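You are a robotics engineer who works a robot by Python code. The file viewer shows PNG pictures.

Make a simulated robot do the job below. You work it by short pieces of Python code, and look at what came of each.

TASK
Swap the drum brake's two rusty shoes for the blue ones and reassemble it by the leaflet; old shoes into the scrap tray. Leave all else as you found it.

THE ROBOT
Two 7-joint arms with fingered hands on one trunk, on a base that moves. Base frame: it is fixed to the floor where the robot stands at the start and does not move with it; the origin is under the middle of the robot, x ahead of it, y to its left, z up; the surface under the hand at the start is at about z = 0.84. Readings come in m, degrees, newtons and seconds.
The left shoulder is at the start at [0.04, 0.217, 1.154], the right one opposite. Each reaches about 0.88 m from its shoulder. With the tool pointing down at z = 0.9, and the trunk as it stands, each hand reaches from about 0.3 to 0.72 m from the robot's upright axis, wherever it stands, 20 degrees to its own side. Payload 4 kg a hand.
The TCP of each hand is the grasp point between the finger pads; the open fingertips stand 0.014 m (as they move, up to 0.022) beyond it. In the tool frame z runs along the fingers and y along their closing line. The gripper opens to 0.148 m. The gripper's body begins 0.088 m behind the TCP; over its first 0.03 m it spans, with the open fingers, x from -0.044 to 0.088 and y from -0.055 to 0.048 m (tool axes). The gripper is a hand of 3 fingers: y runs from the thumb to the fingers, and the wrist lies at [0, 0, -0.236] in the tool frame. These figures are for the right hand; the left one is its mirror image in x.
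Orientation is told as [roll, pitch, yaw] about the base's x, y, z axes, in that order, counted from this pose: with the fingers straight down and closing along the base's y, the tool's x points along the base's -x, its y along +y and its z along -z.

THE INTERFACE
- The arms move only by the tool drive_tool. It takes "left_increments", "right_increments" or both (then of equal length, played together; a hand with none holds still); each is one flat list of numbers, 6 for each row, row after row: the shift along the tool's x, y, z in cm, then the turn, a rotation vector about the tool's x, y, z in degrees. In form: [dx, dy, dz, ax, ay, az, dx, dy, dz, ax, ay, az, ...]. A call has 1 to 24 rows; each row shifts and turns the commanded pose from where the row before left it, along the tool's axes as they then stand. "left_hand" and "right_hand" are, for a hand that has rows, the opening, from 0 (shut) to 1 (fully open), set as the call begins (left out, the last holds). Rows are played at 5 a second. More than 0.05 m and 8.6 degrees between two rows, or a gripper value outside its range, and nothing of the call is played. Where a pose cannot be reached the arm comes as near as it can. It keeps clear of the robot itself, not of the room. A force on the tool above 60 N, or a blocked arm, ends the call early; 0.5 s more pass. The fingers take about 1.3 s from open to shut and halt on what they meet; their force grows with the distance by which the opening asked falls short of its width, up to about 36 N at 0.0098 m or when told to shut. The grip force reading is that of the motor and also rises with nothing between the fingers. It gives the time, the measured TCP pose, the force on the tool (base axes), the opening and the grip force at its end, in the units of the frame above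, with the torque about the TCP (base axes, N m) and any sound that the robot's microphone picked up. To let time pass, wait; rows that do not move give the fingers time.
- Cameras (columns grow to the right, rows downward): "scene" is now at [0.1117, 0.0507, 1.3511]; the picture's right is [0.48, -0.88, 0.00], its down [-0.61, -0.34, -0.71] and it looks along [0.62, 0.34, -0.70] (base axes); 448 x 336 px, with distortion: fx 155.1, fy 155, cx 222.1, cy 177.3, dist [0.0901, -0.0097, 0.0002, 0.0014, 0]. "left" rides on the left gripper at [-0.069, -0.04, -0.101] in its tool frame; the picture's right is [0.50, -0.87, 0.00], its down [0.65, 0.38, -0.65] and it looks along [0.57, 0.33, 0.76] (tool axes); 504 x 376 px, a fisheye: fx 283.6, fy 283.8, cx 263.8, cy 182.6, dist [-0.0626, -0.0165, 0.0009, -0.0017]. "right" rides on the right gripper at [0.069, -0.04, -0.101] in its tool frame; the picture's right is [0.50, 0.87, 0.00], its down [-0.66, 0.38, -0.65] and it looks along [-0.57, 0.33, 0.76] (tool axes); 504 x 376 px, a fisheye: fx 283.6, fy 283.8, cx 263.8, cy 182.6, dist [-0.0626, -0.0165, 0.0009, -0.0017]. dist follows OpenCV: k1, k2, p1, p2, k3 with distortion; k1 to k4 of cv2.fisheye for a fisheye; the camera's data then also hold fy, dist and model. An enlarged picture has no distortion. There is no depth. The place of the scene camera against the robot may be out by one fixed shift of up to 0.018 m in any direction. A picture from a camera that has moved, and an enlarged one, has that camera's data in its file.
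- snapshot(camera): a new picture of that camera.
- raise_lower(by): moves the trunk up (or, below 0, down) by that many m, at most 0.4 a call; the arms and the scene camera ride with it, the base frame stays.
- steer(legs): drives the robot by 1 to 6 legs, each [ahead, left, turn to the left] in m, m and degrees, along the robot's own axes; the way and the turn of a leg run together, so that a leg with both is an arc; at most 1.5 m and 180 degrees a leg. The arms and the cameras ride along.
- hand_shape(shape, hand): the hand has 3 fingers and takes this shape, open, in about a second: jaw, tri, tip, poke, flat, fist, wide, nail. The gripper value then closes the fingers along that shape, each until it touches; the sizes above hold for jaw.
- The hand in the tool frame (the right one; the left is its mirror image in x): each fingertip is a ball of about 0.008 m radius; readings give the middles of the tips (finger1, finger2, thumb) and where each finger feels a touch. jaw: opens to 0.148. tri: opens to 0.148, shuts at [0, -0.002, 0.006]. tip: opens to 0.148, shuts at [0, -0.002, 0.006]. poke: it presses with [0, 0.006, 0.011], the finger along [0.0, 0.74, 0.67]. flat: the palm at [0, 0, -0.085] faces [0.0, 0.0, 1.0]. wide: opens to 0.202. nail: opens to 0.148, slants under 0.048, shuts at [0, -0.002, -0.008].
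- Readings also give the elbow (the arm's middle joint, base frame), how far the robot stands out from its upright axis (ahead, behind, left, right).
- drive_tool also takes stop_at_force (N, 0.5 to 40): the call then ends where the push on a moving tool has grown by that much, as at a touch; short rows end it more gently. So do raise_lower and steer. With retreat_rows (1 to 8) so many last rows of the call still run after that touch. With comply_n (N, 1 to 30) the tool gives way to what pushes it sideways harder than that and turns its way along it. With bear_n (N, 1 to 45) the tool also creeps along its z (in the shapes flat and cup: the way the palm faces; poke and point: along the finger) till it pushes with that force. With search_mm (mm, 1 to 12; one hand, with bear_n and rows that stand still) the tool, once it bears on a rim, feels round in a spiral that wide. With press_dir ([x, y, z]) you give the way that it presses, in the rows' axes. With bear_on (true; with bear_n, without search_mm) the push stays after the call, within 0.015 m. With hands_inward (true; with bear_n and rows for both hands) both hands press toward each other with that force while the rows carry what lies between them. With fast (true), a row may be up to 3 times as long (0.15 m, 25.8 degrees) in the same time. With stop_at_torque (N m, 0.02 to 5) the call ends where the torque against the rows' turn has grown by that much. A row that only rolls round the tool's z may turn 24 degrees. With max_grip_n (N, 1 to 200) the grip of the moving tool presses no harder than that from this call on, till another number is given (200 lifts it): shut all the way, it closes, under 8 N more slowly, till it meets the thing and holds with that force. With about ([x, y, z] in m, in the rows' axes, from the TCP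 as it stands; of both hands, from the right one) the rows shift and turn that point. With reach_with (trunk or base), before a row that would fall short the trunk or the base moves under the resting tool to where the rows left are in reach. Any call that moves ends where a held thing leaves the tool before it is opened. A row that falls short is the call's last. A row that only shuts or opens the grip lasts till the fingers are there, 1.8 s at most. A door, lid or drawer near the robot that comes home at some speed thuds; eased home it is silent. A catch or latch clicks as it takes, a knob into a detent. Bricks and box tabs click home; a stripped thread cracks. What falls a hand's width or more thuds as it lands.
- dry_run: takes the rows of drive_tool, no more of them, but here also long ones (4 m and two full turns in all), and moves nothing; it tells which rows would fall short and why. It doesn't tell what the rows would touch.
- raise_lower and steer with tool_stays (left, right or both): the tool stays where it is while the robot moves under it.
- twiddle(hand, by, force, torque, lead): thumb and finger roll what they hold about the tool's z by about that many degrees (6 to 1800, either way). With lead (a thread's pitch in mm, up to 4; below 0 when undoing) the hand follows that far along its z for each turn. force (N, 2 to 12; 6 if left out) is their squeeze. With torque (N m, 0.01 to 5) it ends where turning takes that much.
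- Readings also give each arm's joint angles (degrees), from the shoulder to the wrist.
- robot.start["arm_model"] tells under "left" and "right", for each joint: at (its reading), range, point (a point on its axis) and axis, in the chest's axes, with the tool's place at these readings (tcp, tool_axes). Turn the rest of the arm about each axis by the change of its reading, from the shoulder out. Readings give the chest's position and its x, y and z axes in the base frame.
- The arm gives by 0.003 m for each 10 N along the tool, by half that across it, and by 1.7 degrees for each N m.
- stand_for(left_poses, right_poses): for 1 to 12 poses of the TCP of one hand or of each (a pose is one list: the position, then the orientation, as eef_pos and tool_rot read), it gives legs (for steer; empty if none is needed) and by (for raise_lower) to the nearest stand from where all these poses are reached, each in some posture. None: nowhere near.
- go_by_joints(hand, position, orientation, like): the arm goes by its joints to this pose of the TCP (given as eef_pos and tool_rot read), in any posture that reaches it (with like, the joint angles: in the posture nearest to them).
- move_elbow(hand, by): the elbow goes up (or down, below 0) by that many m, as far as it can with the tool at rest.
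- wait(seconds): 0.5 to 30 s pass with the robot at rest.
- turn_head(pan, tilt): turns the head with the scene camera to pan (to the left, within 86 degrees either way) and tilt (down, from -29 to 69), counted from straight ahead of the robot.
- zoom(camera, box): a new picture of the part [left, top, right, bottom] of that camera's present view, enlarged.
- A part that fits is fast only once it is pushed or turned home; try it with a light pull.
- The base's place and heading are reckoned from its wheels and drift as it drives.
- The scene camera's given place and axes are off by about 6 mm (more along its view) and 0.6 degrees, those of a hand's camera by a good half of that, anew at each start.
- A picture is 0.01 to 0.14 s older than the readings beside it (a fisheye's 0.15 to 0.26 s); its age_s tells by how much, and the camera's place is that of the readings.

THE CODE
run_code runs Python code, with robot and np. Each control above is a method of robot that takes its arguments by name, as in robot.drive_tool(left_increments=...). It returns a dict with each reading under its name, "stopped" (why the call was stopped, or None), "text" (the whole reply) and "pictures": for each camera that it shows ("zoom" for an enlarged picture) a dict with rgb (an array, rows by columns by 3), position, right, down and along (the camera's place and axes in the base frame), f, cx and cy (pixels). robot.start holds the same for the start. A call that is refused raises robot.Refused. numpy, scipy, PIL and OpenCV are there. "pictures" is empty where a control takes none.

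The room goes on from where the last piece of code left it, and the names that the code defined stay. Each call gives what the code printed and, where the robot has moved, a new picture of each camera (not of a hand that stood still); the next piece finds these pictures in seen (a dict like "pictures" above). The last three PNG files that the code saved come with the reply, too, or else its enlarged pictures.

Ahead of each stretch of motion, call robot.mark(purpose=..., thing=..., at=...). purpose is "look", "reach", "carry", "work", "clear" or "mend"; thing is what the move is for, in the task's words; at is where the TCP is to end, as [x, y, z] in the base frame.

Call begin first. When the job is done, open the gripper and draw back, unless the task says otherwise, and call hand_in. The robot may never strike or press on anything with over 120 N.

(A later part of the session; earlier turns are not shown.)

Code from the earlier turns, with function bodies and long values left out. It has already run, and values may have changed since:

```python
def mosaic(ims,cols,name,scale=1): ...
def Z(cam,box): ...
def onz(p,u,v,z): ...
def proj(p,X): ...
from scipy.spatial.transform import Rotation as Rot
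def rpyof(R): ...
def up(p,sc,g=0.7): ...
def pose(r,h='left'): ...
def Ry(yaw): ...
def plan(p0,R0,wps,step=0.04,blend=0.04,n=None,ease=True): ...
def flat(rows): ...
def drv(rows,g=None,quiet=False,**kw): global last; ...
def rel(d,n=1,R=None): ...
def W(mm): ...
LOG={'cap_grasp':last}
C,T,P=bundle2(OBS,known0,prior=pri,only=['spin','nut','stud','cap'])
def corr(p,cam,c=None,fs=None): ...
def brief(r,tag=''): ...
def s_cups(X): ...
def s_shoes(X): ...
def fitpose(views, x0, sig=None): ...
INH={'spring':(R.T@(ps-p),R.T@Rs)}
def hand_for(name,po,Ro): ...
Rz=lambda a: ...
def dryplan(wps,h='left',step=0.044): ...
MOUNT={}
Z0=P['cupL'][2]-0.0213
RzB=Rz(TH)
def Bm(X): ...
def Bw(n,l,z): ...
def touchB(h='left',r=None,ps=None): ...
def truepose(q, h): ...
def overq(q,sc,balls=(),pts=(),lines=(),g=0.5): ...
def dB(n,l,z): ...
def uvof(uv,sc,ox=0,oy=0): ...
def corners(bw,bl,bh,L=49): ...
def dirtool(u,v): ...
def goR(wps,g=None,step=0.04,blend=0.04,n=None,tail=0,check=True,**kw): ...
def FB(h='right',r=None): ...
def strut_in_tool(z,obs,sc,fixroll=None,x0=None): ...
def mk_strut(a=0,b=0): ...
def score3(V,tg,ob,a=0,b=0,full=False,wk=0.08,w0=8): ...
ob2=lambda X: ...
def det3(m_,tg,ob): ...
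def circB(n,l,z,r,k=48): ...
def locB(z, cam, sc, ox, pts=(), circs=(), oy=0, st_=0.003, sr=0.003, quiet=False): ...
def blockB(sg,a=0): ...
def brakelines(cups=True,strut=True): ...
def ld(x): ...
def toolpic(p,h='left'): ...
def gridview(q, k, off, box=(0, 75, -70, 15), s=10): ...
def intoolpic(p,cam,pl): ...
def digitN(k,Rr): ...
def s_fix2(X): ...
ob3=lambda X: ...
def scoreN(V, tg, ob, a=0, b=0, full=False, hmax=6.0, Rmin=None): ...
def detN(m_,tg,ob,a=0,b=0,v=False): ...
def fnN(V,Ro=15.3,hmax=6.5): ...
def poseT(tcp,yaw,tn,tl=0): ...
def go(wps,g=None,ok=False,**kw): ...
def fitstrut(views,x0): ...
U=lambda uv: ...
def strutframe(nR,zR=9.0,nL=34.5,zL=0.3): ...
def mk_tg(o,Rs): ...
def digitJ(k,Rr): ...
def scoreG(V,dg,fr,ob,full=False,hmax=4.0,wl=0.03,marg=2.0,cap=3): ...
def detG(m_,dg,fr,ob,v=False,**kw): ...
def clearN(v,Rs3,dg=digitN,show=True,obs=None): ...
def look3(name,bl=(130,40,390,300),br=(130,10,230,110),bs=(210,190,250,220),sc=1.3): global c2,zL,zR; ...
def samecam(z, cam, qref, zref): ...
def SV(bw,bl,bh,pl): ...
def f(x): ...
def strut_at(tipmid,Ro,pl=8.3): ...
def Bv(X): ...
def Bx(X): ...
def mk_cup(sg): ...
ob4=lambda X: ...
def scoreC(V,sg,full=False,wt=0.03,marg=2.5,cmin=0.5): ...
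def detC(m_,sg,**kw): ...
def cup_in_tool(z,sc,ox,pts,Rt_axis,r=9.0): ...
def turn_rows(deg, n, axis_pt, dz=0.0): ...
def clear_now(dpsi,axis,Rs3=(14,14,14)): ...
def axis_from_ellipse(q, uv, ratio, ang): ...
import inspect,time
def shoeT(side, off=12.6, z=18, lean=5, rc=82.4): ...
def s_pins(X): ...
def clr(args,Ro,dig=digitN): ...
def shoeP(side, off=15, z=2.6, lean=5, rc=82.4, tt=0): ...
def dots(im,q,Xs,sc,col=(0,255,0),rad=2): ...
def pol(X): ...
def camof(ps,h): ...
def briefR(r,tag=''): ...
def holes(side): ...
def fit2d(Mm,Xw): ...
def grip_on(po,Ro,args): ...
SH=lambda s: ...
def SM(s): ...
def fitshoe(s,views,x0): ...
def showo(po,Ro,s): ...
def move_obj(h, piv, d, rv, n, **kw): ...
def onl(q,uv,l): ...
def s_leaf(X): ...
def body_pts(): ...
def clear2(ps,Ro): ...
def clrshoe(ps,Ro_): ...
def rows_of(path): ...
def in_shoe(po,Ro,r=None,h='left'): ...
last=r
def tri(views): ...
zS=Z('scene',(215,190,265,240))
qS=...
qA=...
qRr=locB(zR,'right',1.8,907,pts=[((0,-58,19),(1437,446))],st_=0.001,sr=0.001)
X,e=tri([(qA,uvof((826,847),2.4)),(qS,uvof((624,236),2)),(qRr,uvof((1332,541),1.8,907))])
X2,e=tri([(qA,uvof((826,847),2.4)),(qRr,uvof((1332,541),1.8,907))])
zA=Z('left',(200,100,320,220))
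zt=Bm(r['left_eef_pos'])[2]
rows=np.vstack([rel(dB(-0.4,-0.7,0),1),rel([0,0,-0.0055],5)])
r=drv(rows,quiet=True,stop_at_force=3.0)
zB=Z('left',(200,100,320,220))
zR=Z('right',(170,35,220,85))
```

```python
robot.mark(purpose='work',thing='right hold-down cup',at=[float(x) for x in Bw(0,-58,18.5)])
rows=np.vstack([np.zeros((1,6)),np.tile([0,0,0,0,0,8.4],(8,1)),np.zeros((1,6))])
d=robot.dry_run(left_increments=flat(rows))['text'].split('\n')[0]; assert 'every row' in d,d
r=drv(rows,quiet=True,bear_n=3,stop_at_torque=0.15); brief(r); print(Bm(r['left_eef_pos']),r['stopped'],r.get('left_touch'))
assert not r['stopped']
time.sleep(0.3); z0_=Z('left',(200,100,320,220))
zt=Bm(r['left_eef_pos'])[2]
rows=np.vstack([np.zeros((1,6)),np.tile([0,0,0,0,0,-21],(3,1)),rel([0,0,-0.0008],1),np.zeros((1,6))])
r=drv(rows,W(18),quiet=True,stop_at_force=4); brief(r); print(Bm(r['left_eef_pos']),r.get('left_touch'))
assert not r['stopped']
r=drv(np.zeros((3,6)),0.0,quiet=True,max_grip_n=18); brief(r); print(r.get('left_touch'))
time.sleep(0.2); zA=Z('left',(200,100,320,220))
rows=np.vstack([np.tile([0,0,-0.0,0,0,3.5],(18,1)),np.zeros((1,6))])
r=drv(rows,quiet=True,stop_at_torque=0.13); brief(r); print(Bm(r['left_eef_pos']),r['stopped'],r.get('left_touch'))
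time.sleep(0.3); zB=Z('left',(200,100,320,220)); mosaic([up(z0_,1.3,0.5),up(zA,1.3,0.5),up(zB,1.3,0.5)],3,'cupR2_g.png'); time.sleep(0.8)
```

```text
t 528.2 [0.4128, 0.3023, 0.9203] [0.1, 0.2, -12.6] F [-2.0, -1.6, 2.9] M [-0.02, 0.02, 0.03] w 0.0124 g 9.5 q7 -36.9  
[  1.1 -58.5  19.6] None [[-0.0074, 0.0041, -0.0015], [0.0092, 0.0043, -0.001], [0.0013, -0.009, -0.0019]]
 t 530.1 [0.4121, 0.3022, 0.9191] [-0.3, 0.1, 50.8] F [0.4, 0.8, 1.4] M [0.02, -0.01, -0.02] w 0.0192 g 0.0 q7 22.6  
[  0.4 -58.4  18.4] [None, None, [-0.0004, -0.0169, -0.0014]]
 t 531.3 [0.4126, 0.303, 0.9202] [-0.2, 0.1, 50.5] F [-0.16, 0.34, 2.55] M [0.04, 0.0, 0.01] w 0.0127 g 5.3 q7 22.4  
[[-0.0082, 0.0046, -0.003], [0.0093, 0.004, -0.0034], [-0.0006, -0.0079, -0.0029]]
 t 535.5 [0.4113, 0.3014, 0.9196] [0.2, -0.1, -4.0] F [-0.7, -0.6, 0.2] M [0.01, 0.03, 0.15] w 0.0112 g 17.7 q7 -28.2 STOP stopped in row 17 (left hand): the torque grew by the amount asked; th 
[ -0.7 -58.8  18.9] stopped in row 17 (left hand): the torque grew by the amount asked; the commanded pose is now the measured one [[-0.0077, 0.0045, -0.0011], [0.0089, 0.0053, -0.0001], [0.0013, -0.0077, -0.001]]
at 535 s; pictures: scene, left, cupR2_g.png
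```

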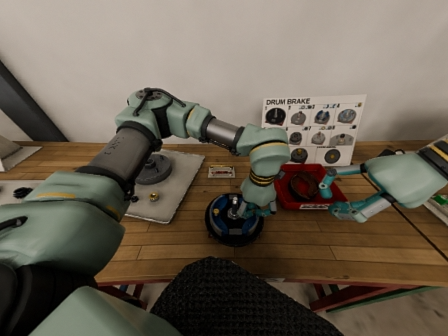

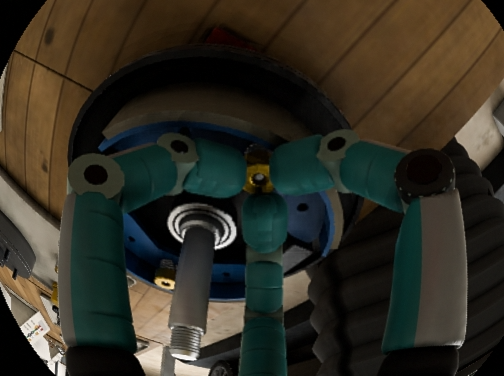

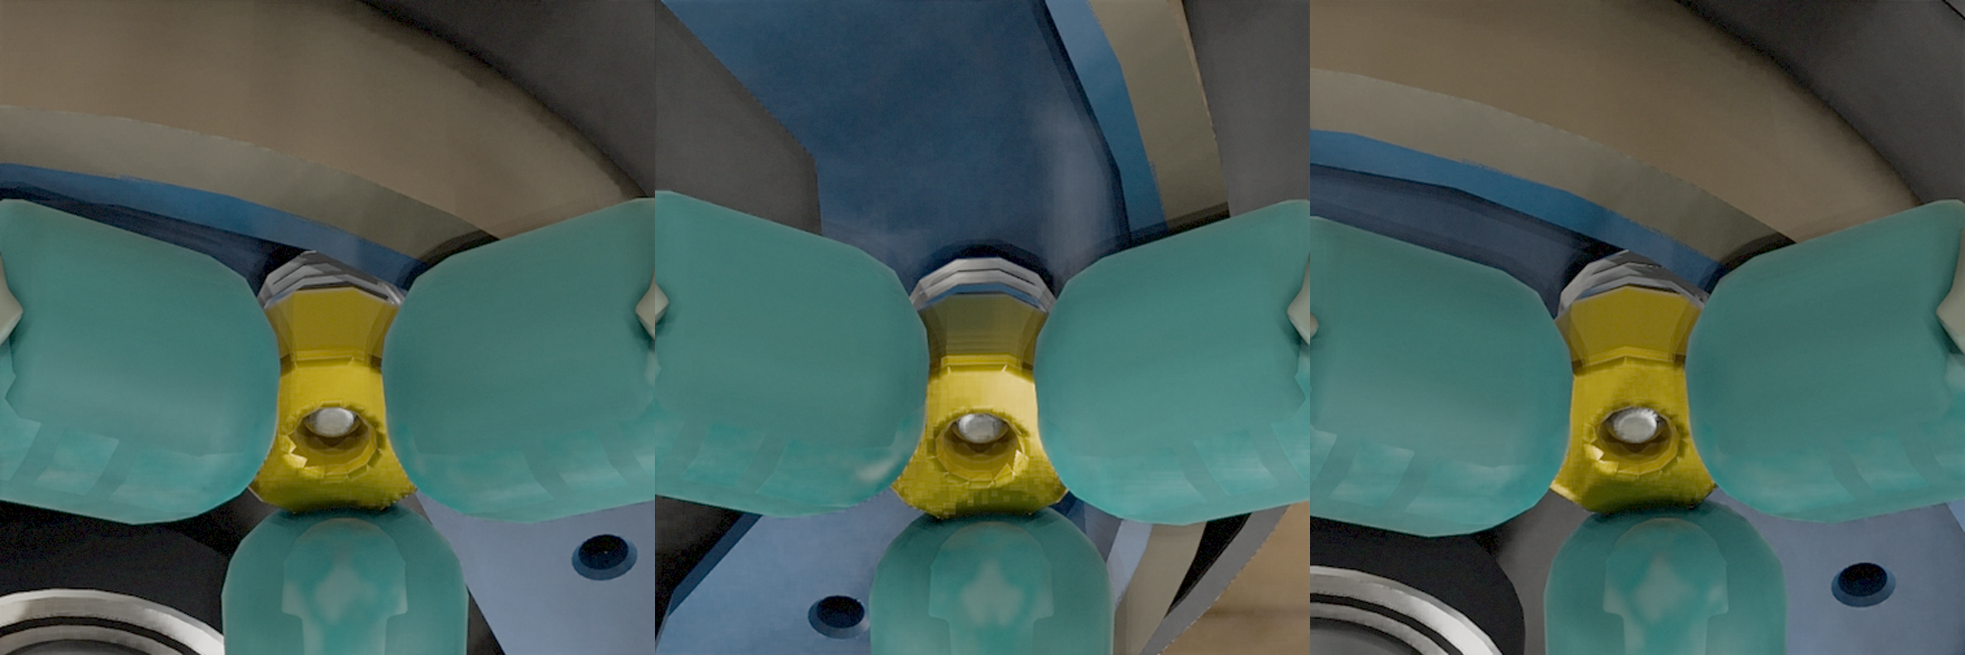

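```python
r=drv(np.vstack([np.tile([0,0,-0.08,0,0,-1.5],(4,1)),np.zeros((2,6))]),quiet=True,stop_at_force=5); brief(r); print(Bm(r['left_eef_pos']),r['stopped'],r.get('left_touch'))
time.sleep(0.3); zB=Z('left',(200,100,320,220)); mosaic([up(zB,1.3,0.5)],1,'cupR2_h.png'); time.sleep(0.4)
for k in ('spring_grasp','spring_place','strut_place'):
    v=LOG[k]; print(k,[(h,v[h+'_eef_pos'],Bm(v[h+'_eef_pos']),v[h+'_tool_rot'],v[h+'_shape'],v[h+'_width'],v[h+'_gripper_force'],v[h+'_joint angles']) for h in ('left','right')])
```

```text
t 537.0 [0.4107, 0.3023, 0.9212] [-0.1, 0.2, 0.7] F [-0.9, -0.6, -0.2] M [0.01, 0.0, 0.16] w 0.0101 g 18.2 q7 -23.7 STOP stopped in row 5 (left hand): the force on the tool changed by as much 
[ -0.9 -57.8  20.5] stopped in row 5 (left hand): the force on the tool changed by as much as was asked; the commanded pose now lies on the row's line, as far along as the tool got [[-0.0066, 0.0055, -0.0014], [0.0077, 0.005, -0.0017], [0.0005, -0.0075, -0.0005]]
spring_grasp [('left', [0.3604, 0.3444, 0.9159], array([-32.9,  -0.5,  15.2]), [-23.0, 0.0, -69.0], 'jaw', 0.0142, 13.4, [-66.3, 146.0, 53.8, 116.9, -74.1, 69.3, -108.9]), ('right', [0.3514, 0.1412, 1.0316], array([-113.8, -187.1,  130.9]), [39.5, 77.9, -45.1], 'jaw', 0.1479, 0.0, [59.4, 57.5, -64.4, 116.0, -48.0, 59.4, 171.9])]
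spring_place [('left', [0.6025, 0.4783, 0.8612], array([241. ,  38.3, -39.5]), [-40.1, 1.6, 113.1], 'jaw', 0.015, 24.8, [94.3, 42.0, -119.5, 111.6, -165.3, 90.9, 89.8]), ('right', [0.351, 0.1408, 1.0326], array([-114.3, -187.4,  131.9]), [39.6, 77.9, -45.1], 'jaw', 0.1479, 0.1, [58.3, 57.3, -64.7, 115.5, -48.3, 59.5, 170.6])]
strut_place [('left', [0.6655, 0.4781, 0.8593], array([299.8,  15.6, -41.4]), [5.3, 13.4, -67.3], 'nail', 0.006, 9.7, [96.6, 20.5, -125.8, 51.1, -102.8, 91.7, -150.0]), ('right', [0.4045, 0.1449, 1.0494], array([ -62.8, -202.6,  148.7]), [-24.0, -22.9, 147.3], 'jaw', 0.0308, 0.2, [111.2, 40.4, -101.5, 108.9, -72.1, 74.0, -20.5])]
at 537 s; pictures: scene, left, cupR2_h.png
```

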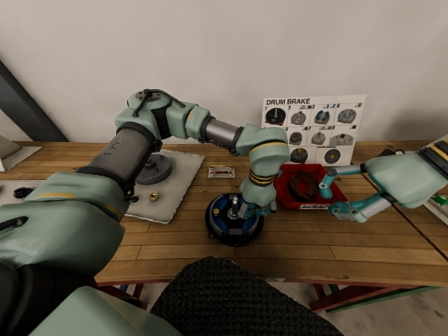

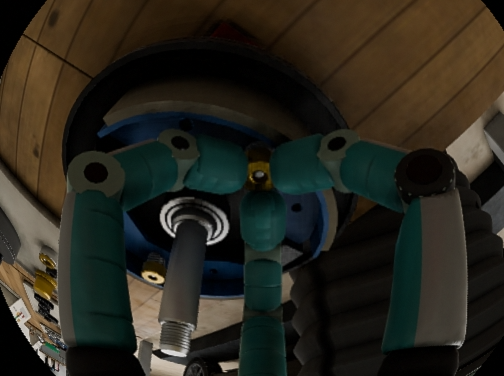

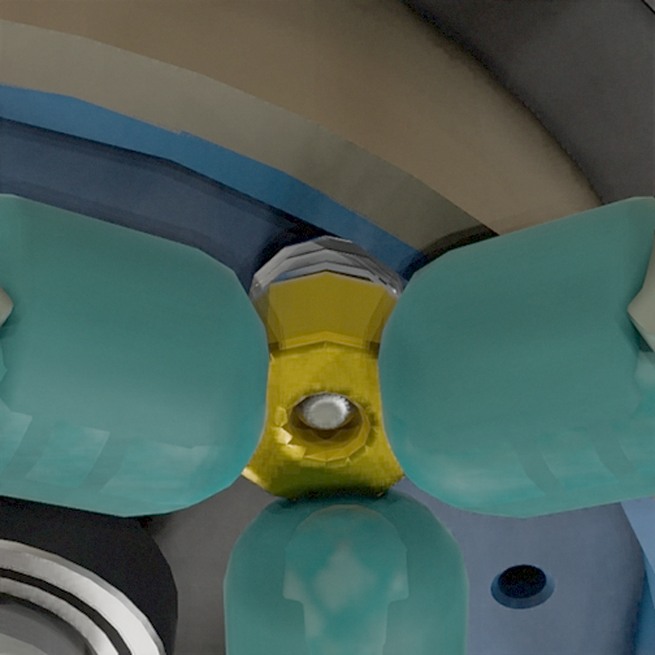

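```python
p,R=pose(last); cS_=(P['p02']+P['p03'])/2; ang=np.degrees(np.arctan2(*(P['p02']-P['p03'])[1::-1]))-90; print(cS_,ang,Bm(P['p02']),Bm(P['p03']),Bm(P['p00']),Bm(P['p01']))
Rsp=Ry(ang-90); en=Rz(ang)@np.array([1.,0,0]); pg=np.append((cS_+en*0.005)[:2],0.858)
robot.mark(purpose='reach',thing='red return spring',at=[float(x) for x in pg])
wps=[(p+[0,0,0.02],R),(Bw(90,-55,52),Rz(-15)@R),(pg+[-0.01,-0.01,0.045],Rsp),(pg+[0,0,0.022],Rsp)]
rows=np.vstack([np.zeros((1,6)),plan(p,R,wps,0.032,0.014),np.zeros((2,6))]); d=robot.dry_run(left_increments=flat(rows))['text'].split('\n')[0]; print(len(rows),d); assert 'every row' in d
r=drv(rows,W(24),quiet=True); brief(r); print(r['left_joint angles'],r['left_fingertips'])
time.sleep(0.3); zA=Z('left',(130,30,400,290)); zS=Z('scene',(200,152,245,190)); mosaic([up(zA,2.4,0.6)],1,'spr2_a.png'); zS2=Z('scene',(205,190,265,240)); mosaic([up(zS,2,0.6),up(zS2,2,0.5)],2,'spr2_b.png'); time.sleep(0.8)
```

```text
[0.6089 0.4815 0.8533] 20.68342381991036 [248.3  81.9 -47.4] [248.   -3.9 -47.4] [292.4  87.7 -47.4] [292.  -10.4 -47.4]
18 every row is in reach
 t 541.6 [0.6152, 0.4825, 0.8807] [-0.1, -0.1, -69.7] F [0.55, 0.15, 0.14] M [0.0, -0.02, 0.0] w 0.025 g 0.0 q7 -144.9  
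[97.9, 38.5, -112.0, 74.3, -105.6, 89.7, -144.9] [[-0.0183, 0.0115, -0.0074], [0.0181, 0.0098, -0.0085], [0.0002, -0.0205, -0.0086]]
at 542 s; pictures: scene, left, spr2_a.png, spr2_b.png
```

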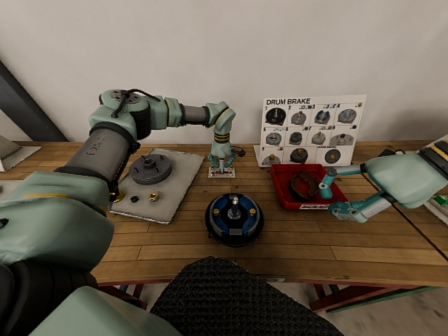

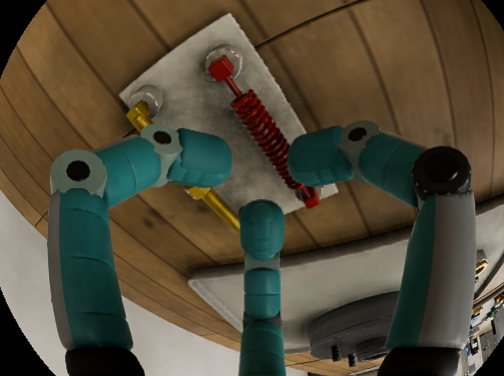

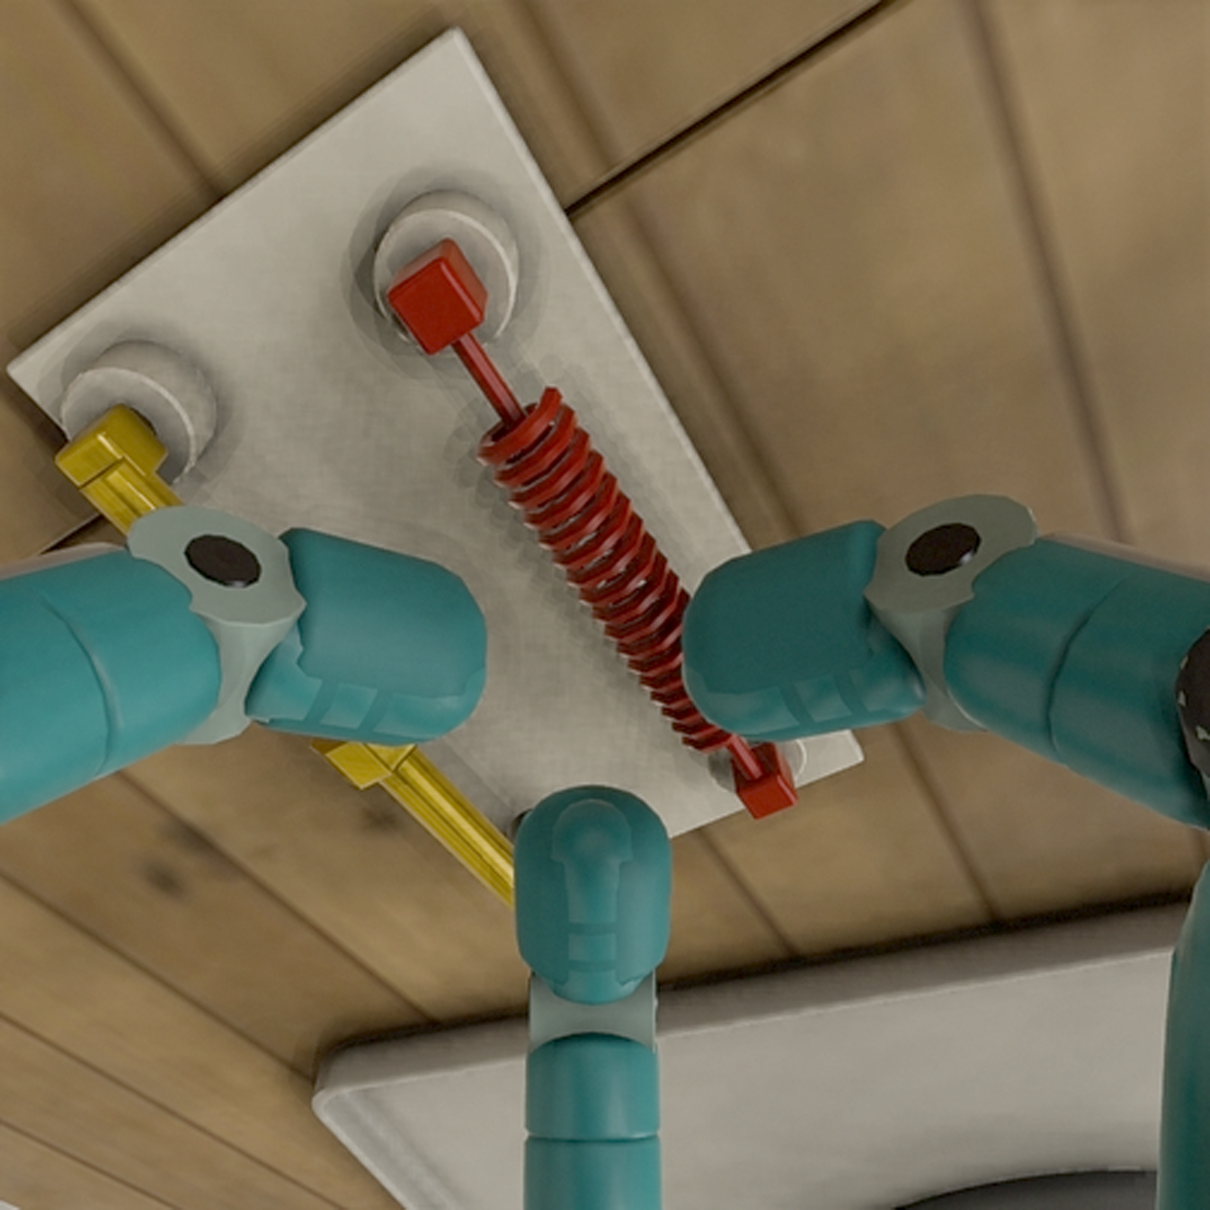

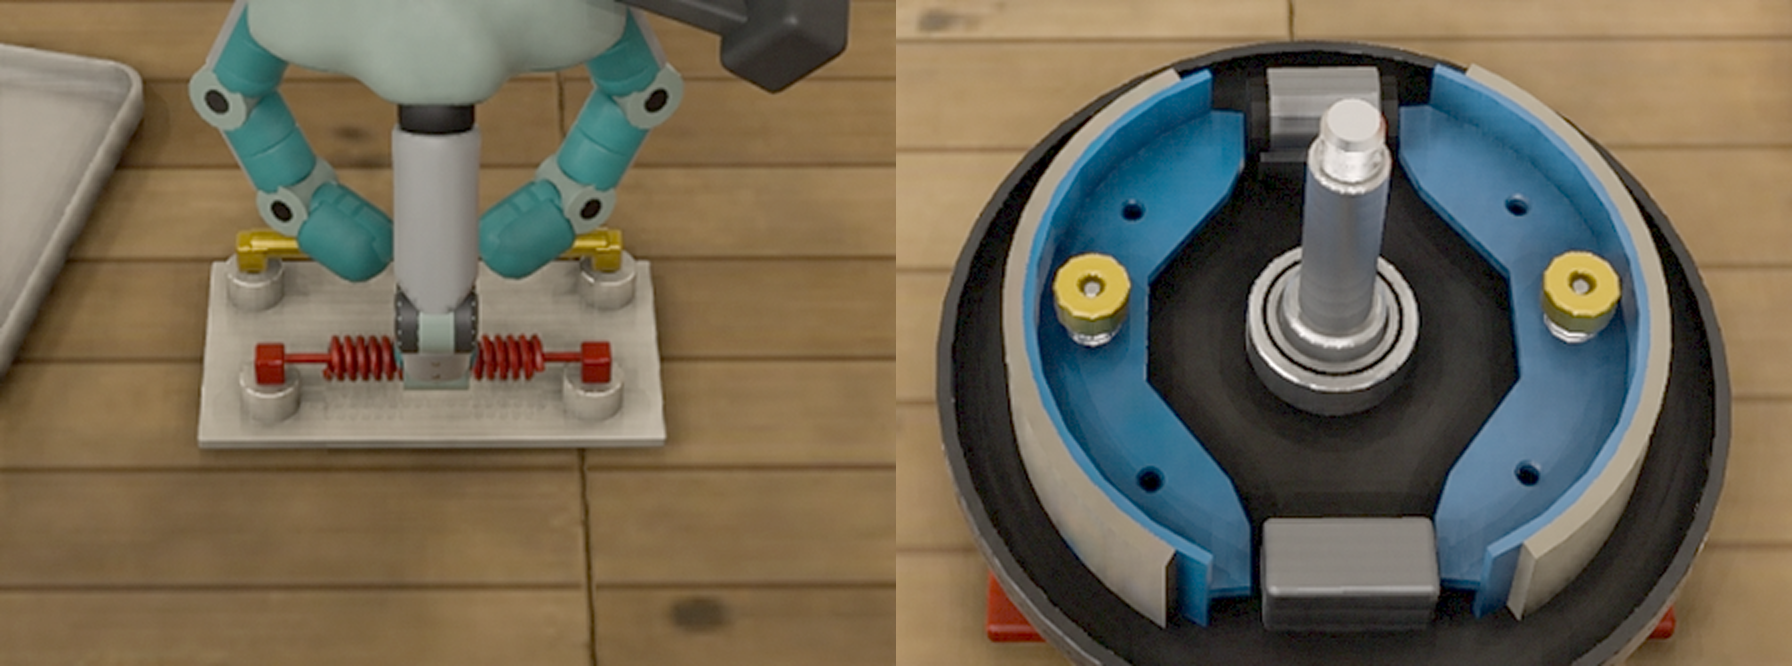

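```python
qA=corr(zA,'left'); qS=corr(zS,'scene'); p,R=pose(last)
print('TCP',Bm(p),'cam diff',np.round((np.array(zA['position'])-p-R@MOUNT['left'][0])*1000,1))
for n_,u,v in [('R top near-right',(441,253),(611,361)),('R top near-left',(481,318),(583,361)),('R top far-left',(428,355),(583,342)),('R top far-right',(387,293),(608,342)),('R bottom near-right',(450,239),(611,382)),('R bottom near-left',(487,296),(583,382)),('L top near-left',(797,803),(255,362)),('L top far-left',(760,819),(257,344)),('L top far-right',(738,788),(285,344)),('L top near-right',(775,773),(284,362))]:
    X,e=tri([(qA,uvof(u,2.4)),(qS,uvof(v,2))]); print(n_,Bm(X),e)
print('socket',Bm(onz(qA,*uvof((446,278),2.4),0.8533)))
print('coil ends',Bm(onz(qA,*uvof((520,420),2.4),0.8608)),Bm(onz(qA,*uvof((730,740),2.4),0.8608)),'wire',Bm(onz(qA,*uvof((490,385),2.4),0.8608)),Bm(onz(qA,*uvof((748,760),2.4),0.8608)))
```

```text
TCP [254.4  37.7 -20. ] cam diff [-0.5 -0.6 -0.4]
R top near-right [243.7  -8.2 -38.8] [0.18, 0.18]
R top near-left [243.8  -0.7 -38.8] [0.3, 0.3]
R top far-left [250.9  -0.8 -38.3] [0.57, 0.57]
R top far-right [251.   -7.8 -38.8] [0.13, 0.13]
R bottom near-right [243.7  -8.1 -46.1] [0.65, 0.65]
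R bottom near-left [243.7  -0.9 -46.1] [0.46, 0.46]
L top near-left [243.4  85.2 -37.7] [0.48, 0.48]
L top far-left [249.7  84.8 -37.1] [0.48, 0.48]
L top far-right [250.   77.4 -37.6] [0.34, 0.34]
L top near-right [243.8  77.6 -38.1] [0.54, 0.54]
socket [247.1  -4.1 -47.4]
coil ends [247.1  11.7 -39.9] [247.7  70.2 -39.9] wire [247.7   6.5 -39.9] [247.1  75.3 -39.9]
at 542 s; pictures: none, as the robot has not moved
```

```python
d_=Bw(252.4,38.5,-42.7)-p
r=drv(np.vstack([rel(d_*[1,1,0.65],3),rel([0,0,d_[2]*0.35],3),np.zeros((1,6))]),quiet=True,stop_at_force=2.5); brief(r); print(Bm(r['left_eef_pos'])); assert not r['stopped']
r=drv(np.zeros((2,6)),0.0,quiet=True,max_grip_n=5); brief(r); print(r['left_fingertips'],r.get('left_touch')); LOG['spr2_grasp']=r
time.sleep(0.2); zB=Z('left',(130,30,400,290)); mosaic([up(zB,2.4,0.6)],1,'spr2_c.png'); time.sleep(0.5)
```

```text
t 543.7 [0.6136, 0.4814, 0.8569] [-0.1, -0.1, -69.7] F [0.2, -0.2, -0.1] M [0.04, 0.01, 0.01] w 0.025 g 0.0 q7 -143.5  
[252.5  37.2 -43.8]
 t 545.0 [0.6131, 0.4803, 0.8572] [0.0, -0.1, -69.7] F [-0.03, -0.21, 0.26] M [0.0, 0.04, 0.04] w 0.0133 g 4.9 q7 -143.4  
[[-0.0055, 0.0049, -0.0072], [0.0136, 0.0083, -0.0073], [0.0003, -0.0191, -0.008]] [[-0.0052, -0.0009, -0.0059], None, [-0.0004, -0.0134, -0.0051]]
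at 545 s; pictures: scene, left, spr2_c.png
```

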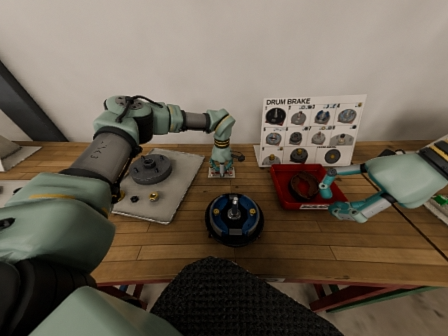

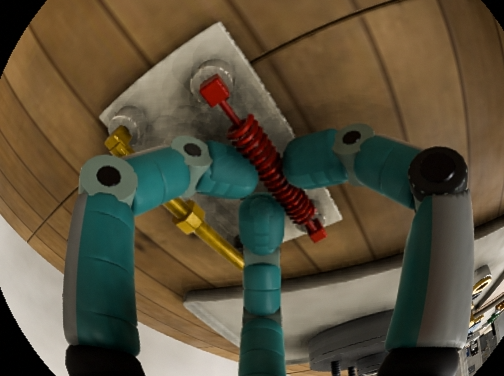

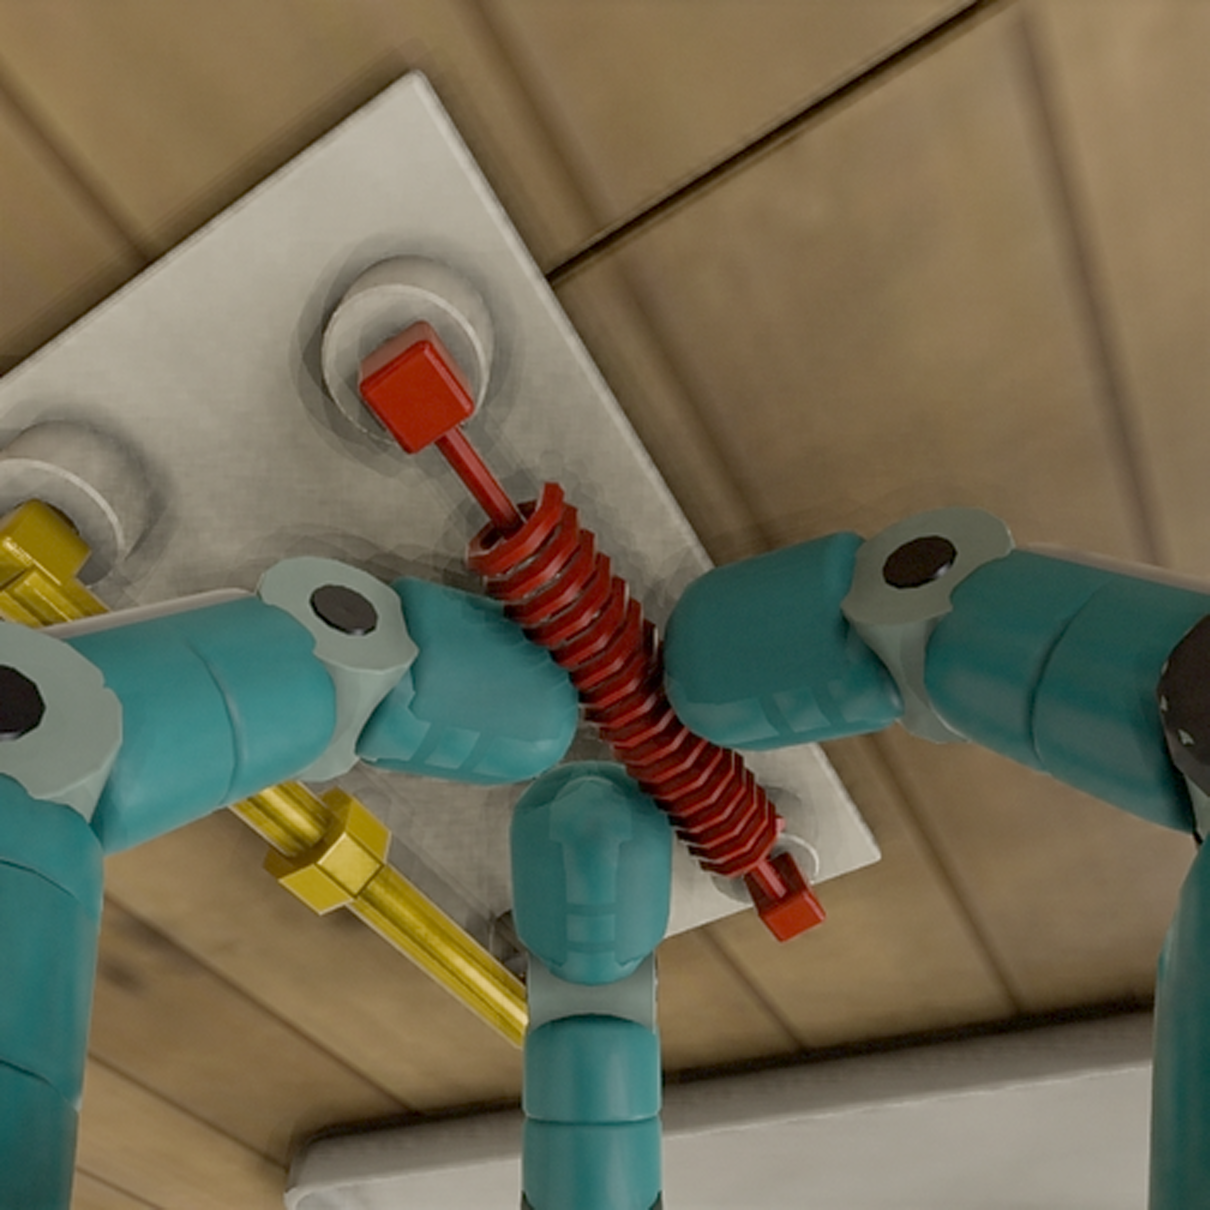

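```python
robot.mark(purpose='carry',thing='red return spring',at=[float(x) for x in Bw(-31,0,9)])
r=drv(rel([0,0,0.016],4),quiet=True,stop_at_force=5); brief(r); print(r['left_fingertips'],r.get('left_touch'))
if not r['stopped']:
    r=drv(np.vstack([rel(dB(-6,0,10),3),np.zeros((2,6))]),0.0,quiet=True,max_grip_n=9); brief(r); print(r['left_fingertips'],r.get('left_touch'))
time.sleep(0.3); zB=Z('left',(130,30,400,290)); zS=Z('scene',(200,152,245,190)); mosaic([up(zB,2,0.6),up(zS,2,0.6)],2,'spr2_d.png'); time.sleep(0.8)
```

```text
t 546.2 [0.6131, 0.4811, 0.8725] [-0.1, -0.1, -69.7] F [0.0, -0.4, 0.4] M [0.01, 0.04, 0.01] w 0.0119 g 5.2 q7 -143.9  
[[-0.0046, 0.006, -0.0089], [0.0101, 0.0067, -0.0101], [0.0004, -0.0178, -0.0081]] [[-0.0025, -0.0001, -0.0041], [0.0067, 0.001, -0.0036], [0.0002, -0.012, -0.0046]]
 t 547.4 [0.6071, 0.4795, 0.882] [-0.1, -0.1, -69.7] F [-0.26, -0.11, -0.16] M [0.01, -0.01, 0.0] w 0.0118 g 5.0 q7 -143.0  
[[-0.0046, 0.006, -0.0089], [0.0101, 0.0067, -0.0101], [0.0004, -0.0178, -0.0081]] [[-0.0032, -0.0007, -0.004], [0.0053, 0.0016, -0.0042], [0.0002, -0.0117, -0.0051]]
at 547 s; pictures: scene, left
```

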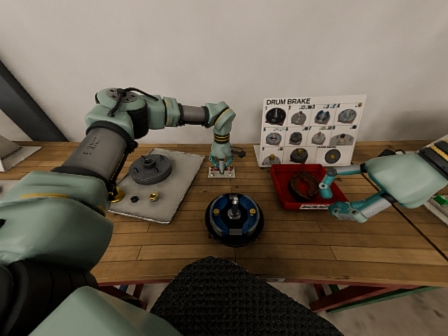

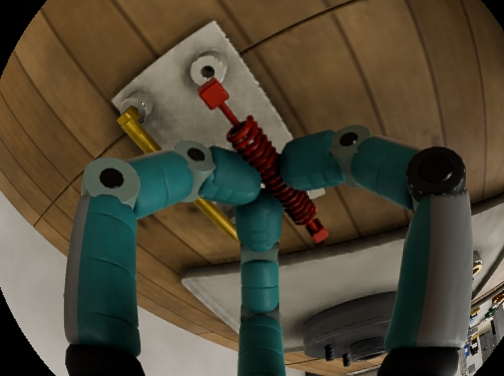

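View /workdir/runs/start0/spr2_d.png

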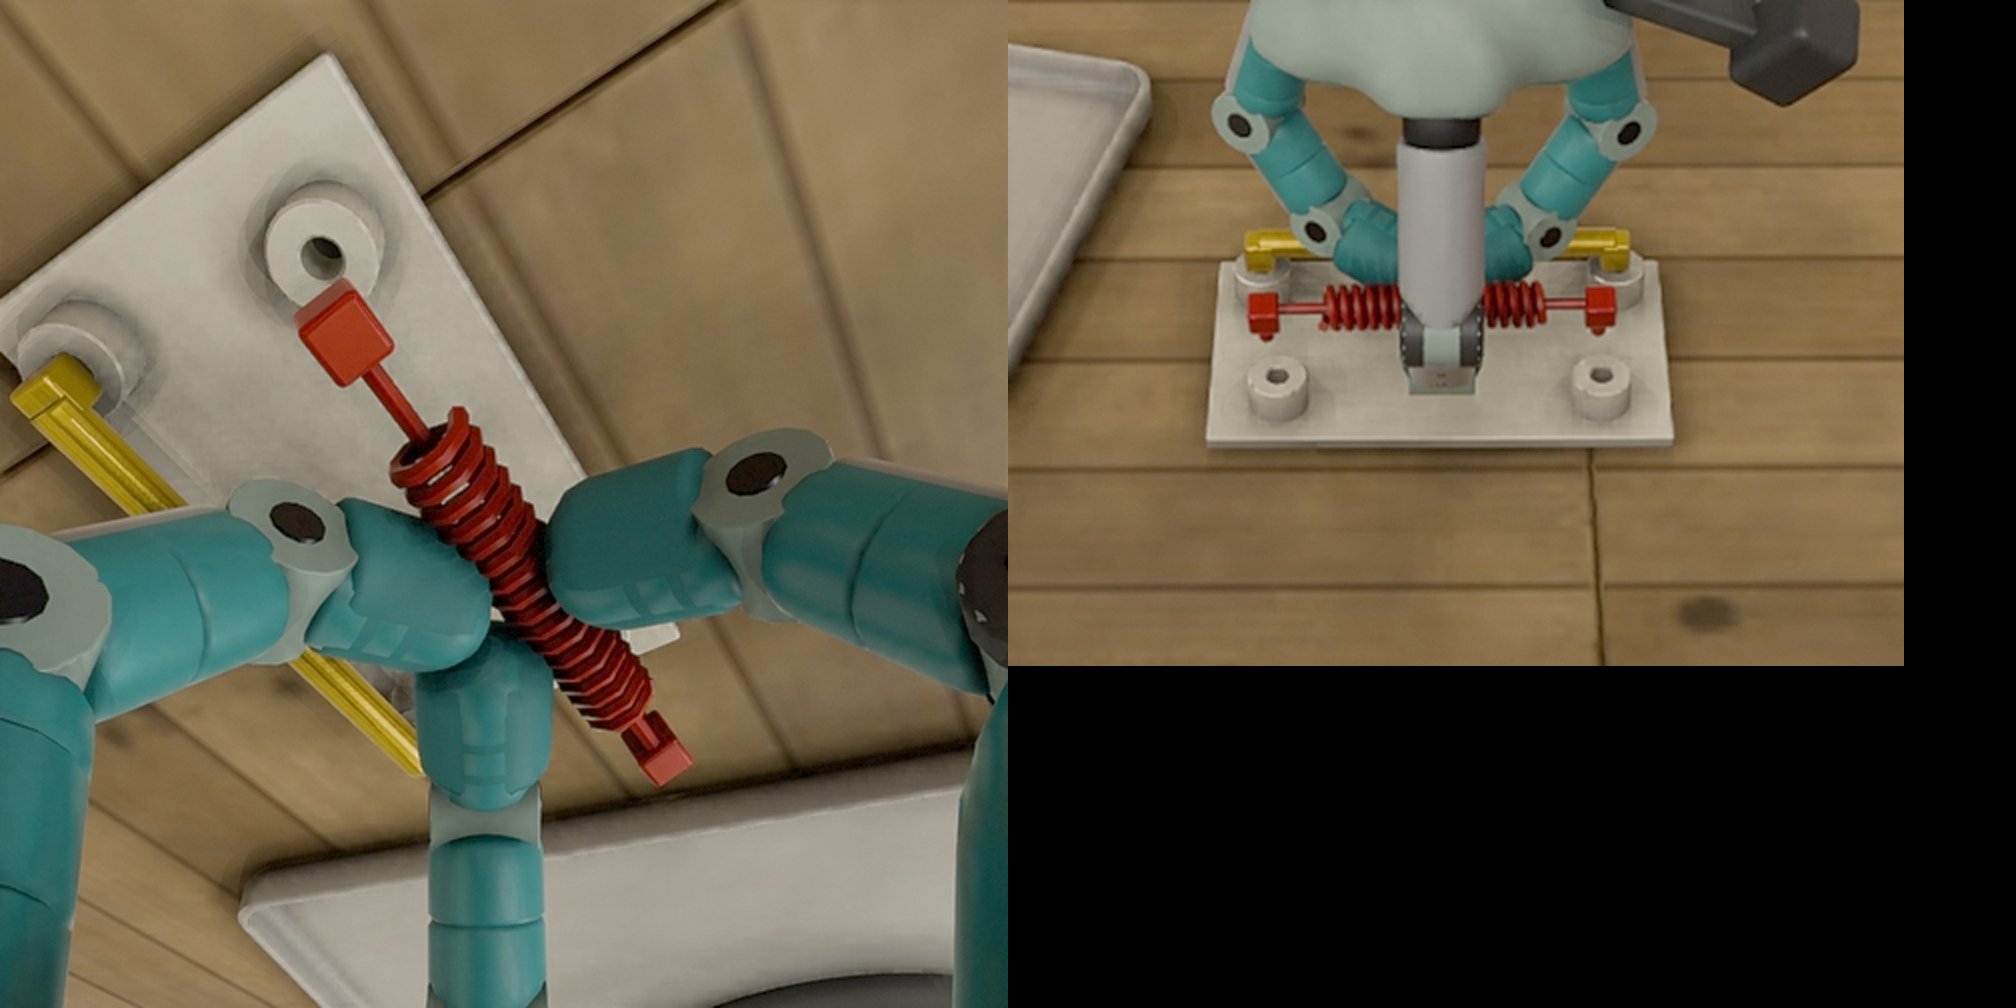

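```python
b=3.65
def SPM(s): return dict(nr=(-b,43*s-b,0),nl=(-b,43*s+b,0),fl=(b,43*s+b,0),fr=(b,43*s-b,0),bnr=(-b,43*s-b,-7.4),bnl=(-b,43*s+b,-7.4),tip=(0,43*s,-15.5))
def fitspr(views,x0,Mf=SPM): return fitpose([(q,sc,ox,w,[(Mf(1 if k[0]=='L' else -1)[k[1:]],uv) for k,uv in d.items()]) for q,sc,ox,w,d in views],x0)
def shows(po,Ro,Mf=SPM): print('  tips L',Bm(po+Ro@np.array(Mf(1)['tip'])/1000),'R',Bm(po+Ro@np.array(Mf(-1)['tip'])/1000),'top',Bm(po),'rot',np.round(np.degrees(Rot.from_matrix(RzB.T@Ro).as_rotvec()),1))
dSp=dict(Rfr=(299,328),Rnr=(346,291),Rnl=(393,348),Rfl=(343,387),Rbnr=(344,278),Lfr=(636,760),Lnr=(671,740),Lnl=(692,764),Lfl=(659,787))
vA=(corr(zB,'left'),2,0,1,dSp); vS=(corr(zS,'scene'),2,1008,1.5,dict(Rfl=(1588,287),Rfr=(1614,287),Rnr=(1616,308),Rnl=(1587,308),Rbnr=(1614,326),Rtip=(1598,334),Lfl=(1250,294),Lfr=(1277,294),Lnr=(1277,315),Lnl=(1248,315),Lbnl=(1250,332),Ltip=(1266,339)))
p,R=pose(last); x0=np.concatenate([p+[0,0,0.006],Rot.from_matrix(RzB).as_rotvec()])
for vs in ([vA],[vS],[vA,vS]):
    po,Ro,res=fitspr(vs,x0); print(res); shows(po,Ro)
print(Bm(p)); INH['spr2']=(R.T@(po-p),R.T@Ro)
```

```text
[1.8 2.5 1.2 2.  0.7 1.6 1.7 0.6 1.7]
  tips L [243.7  84.2 -29.3] R [245.1  -1.8 -30.7] top [240.   40.9 -15.1] rot [  1.1 -16.4   0.8]
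[1.7 0.9 0.5 1.  0.5 0.1 1.3 1.4 0.2 0.5 0.8 0.9]
  tips L [241.9  83.5 -29.1] R [243.1  -2.4 -28.7] top [239.5  40.6 -13.7] rot [ -0.2 -11.    0.8]
[2.8 2.4 0.7 2.1 1.8 1.1 2.1 0.4 2.2 1.4 0.6 1.4 1.8 0.7 0.6 1.2 1.6 0.6 1.  0.6 0.6]
  tips L [242.5  83.5 -29.3] R [243.6  -2.5 -28.9] top [239.7  40.5 -14. ] rot [ -0.1 -12.7   0.8]
[245.8  37.7 -18.7]
at 547 s; pictures: none, as the robot has not moved
```

```python
def spr_hand(tipmid,yaw,roll,name='spr2',Mf=SPM):
    Ro_=RzB@Rz(yaw)@Rot.from_euler('y',roll,degrees=True).as_matrix(); return hand_for(name,Bw(*tipmid)-Ro_@np.array([0,0,Mf(1)['tip'][2]/1000]),Ro_)
psH=spr_hand((-39.6,0,11),-0.3,-5.5); psE=spr_hand((-39.2,0,-3.5),-0.3,-5.5); print(Bm(psH[0]),rpyof(psH[1]),Bm(psE[0]))
def clr3(ps,Rs3):
    p_=Bx(ps[0]); Rm=RzB.T@ps[1]; out=[]
    for k in range(3):
        pts,rad=digitN(k,np.array(float(Rs3[k]))); X=p_+pts@Rm.T; out.append([round(float((f(X)-rad).min()),1) for f in (s_fix2,s_shoes,s_cups)])
    return out,((np.array([0,0,85.])-p_)@Rm).round(0)
print(clr3(psE,(7.5,12,18)),clr3(psE,(11,15,21)))
wps=[(Bw(170,25,85),R),(Bw(40,3,112),psH[1]),(psH[0]*[1,1,0]+[0,0,Z0+0.11]+dB(-3,0,0),psH[1]),(psH[0]+dB(-3,0,25),psH[1]),psH]
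print(dryplan(wps+[psE]))
r=go(wps,step=0.032,blend=0.018,tail=2); print(r['left_joint angles'],r['left_fingertips'],Bm(r['left_eef_pos']))
time.sleep(0.3); zB=Z('left',(130,30,400,290)); zS=Z('scene',(212,198,262,243)); zR=Z('right',(160,60,240,130)); mosaic([up(zB,2.4,0.5)],1,'spr2_e.png'); mosaic([up(zS,2,0.5),up(zR,1.8,0.5)],2,'spr2_f.png'); time.sleep(0.8)
```

```text
[-35.7  -2.9  20.9] [ -7.3505  -0.0445 -70.7348] [-35.3  -2.9   6.4]
([[3.7, 10.3, 7.5], [0.5, 12.9, 9.4], [0.0, 13.9, 58.9]], array([  4.,  25., -82.])) ([[3.7, 9.1, 6.5], [0.4, 11.9, 8.4], [0.4, 14.2, 61.0]], array([  4.,  25., -82.]))
('every row is in reach', 12)
  rows 17 err mm [-0.1 -1.8 -1.8] deg [ 0.03  0.06 -0.07]
 t 550.9 [0.3585, 0.3394, 0.9199] [-7.4, 0.0, -70.8] F [-0.13, 0.2, -0.48] M [0.0, 0.01, 0.01] w 0.0118 g 5.0 q7 -90.9  
[100.8, 36.6, -102.5, 128.0, -107.7, 91.5, -90.9] [[-0.0046, 0.006, -0.0089], [0.0101, 0.0067, -0.0101], [0.0004, -0.0178, -0.0081]] [-36.4  -4.5  19.2]
at 551 s; pictures: scene, left, spr2_e.png, spr2_f.png
```

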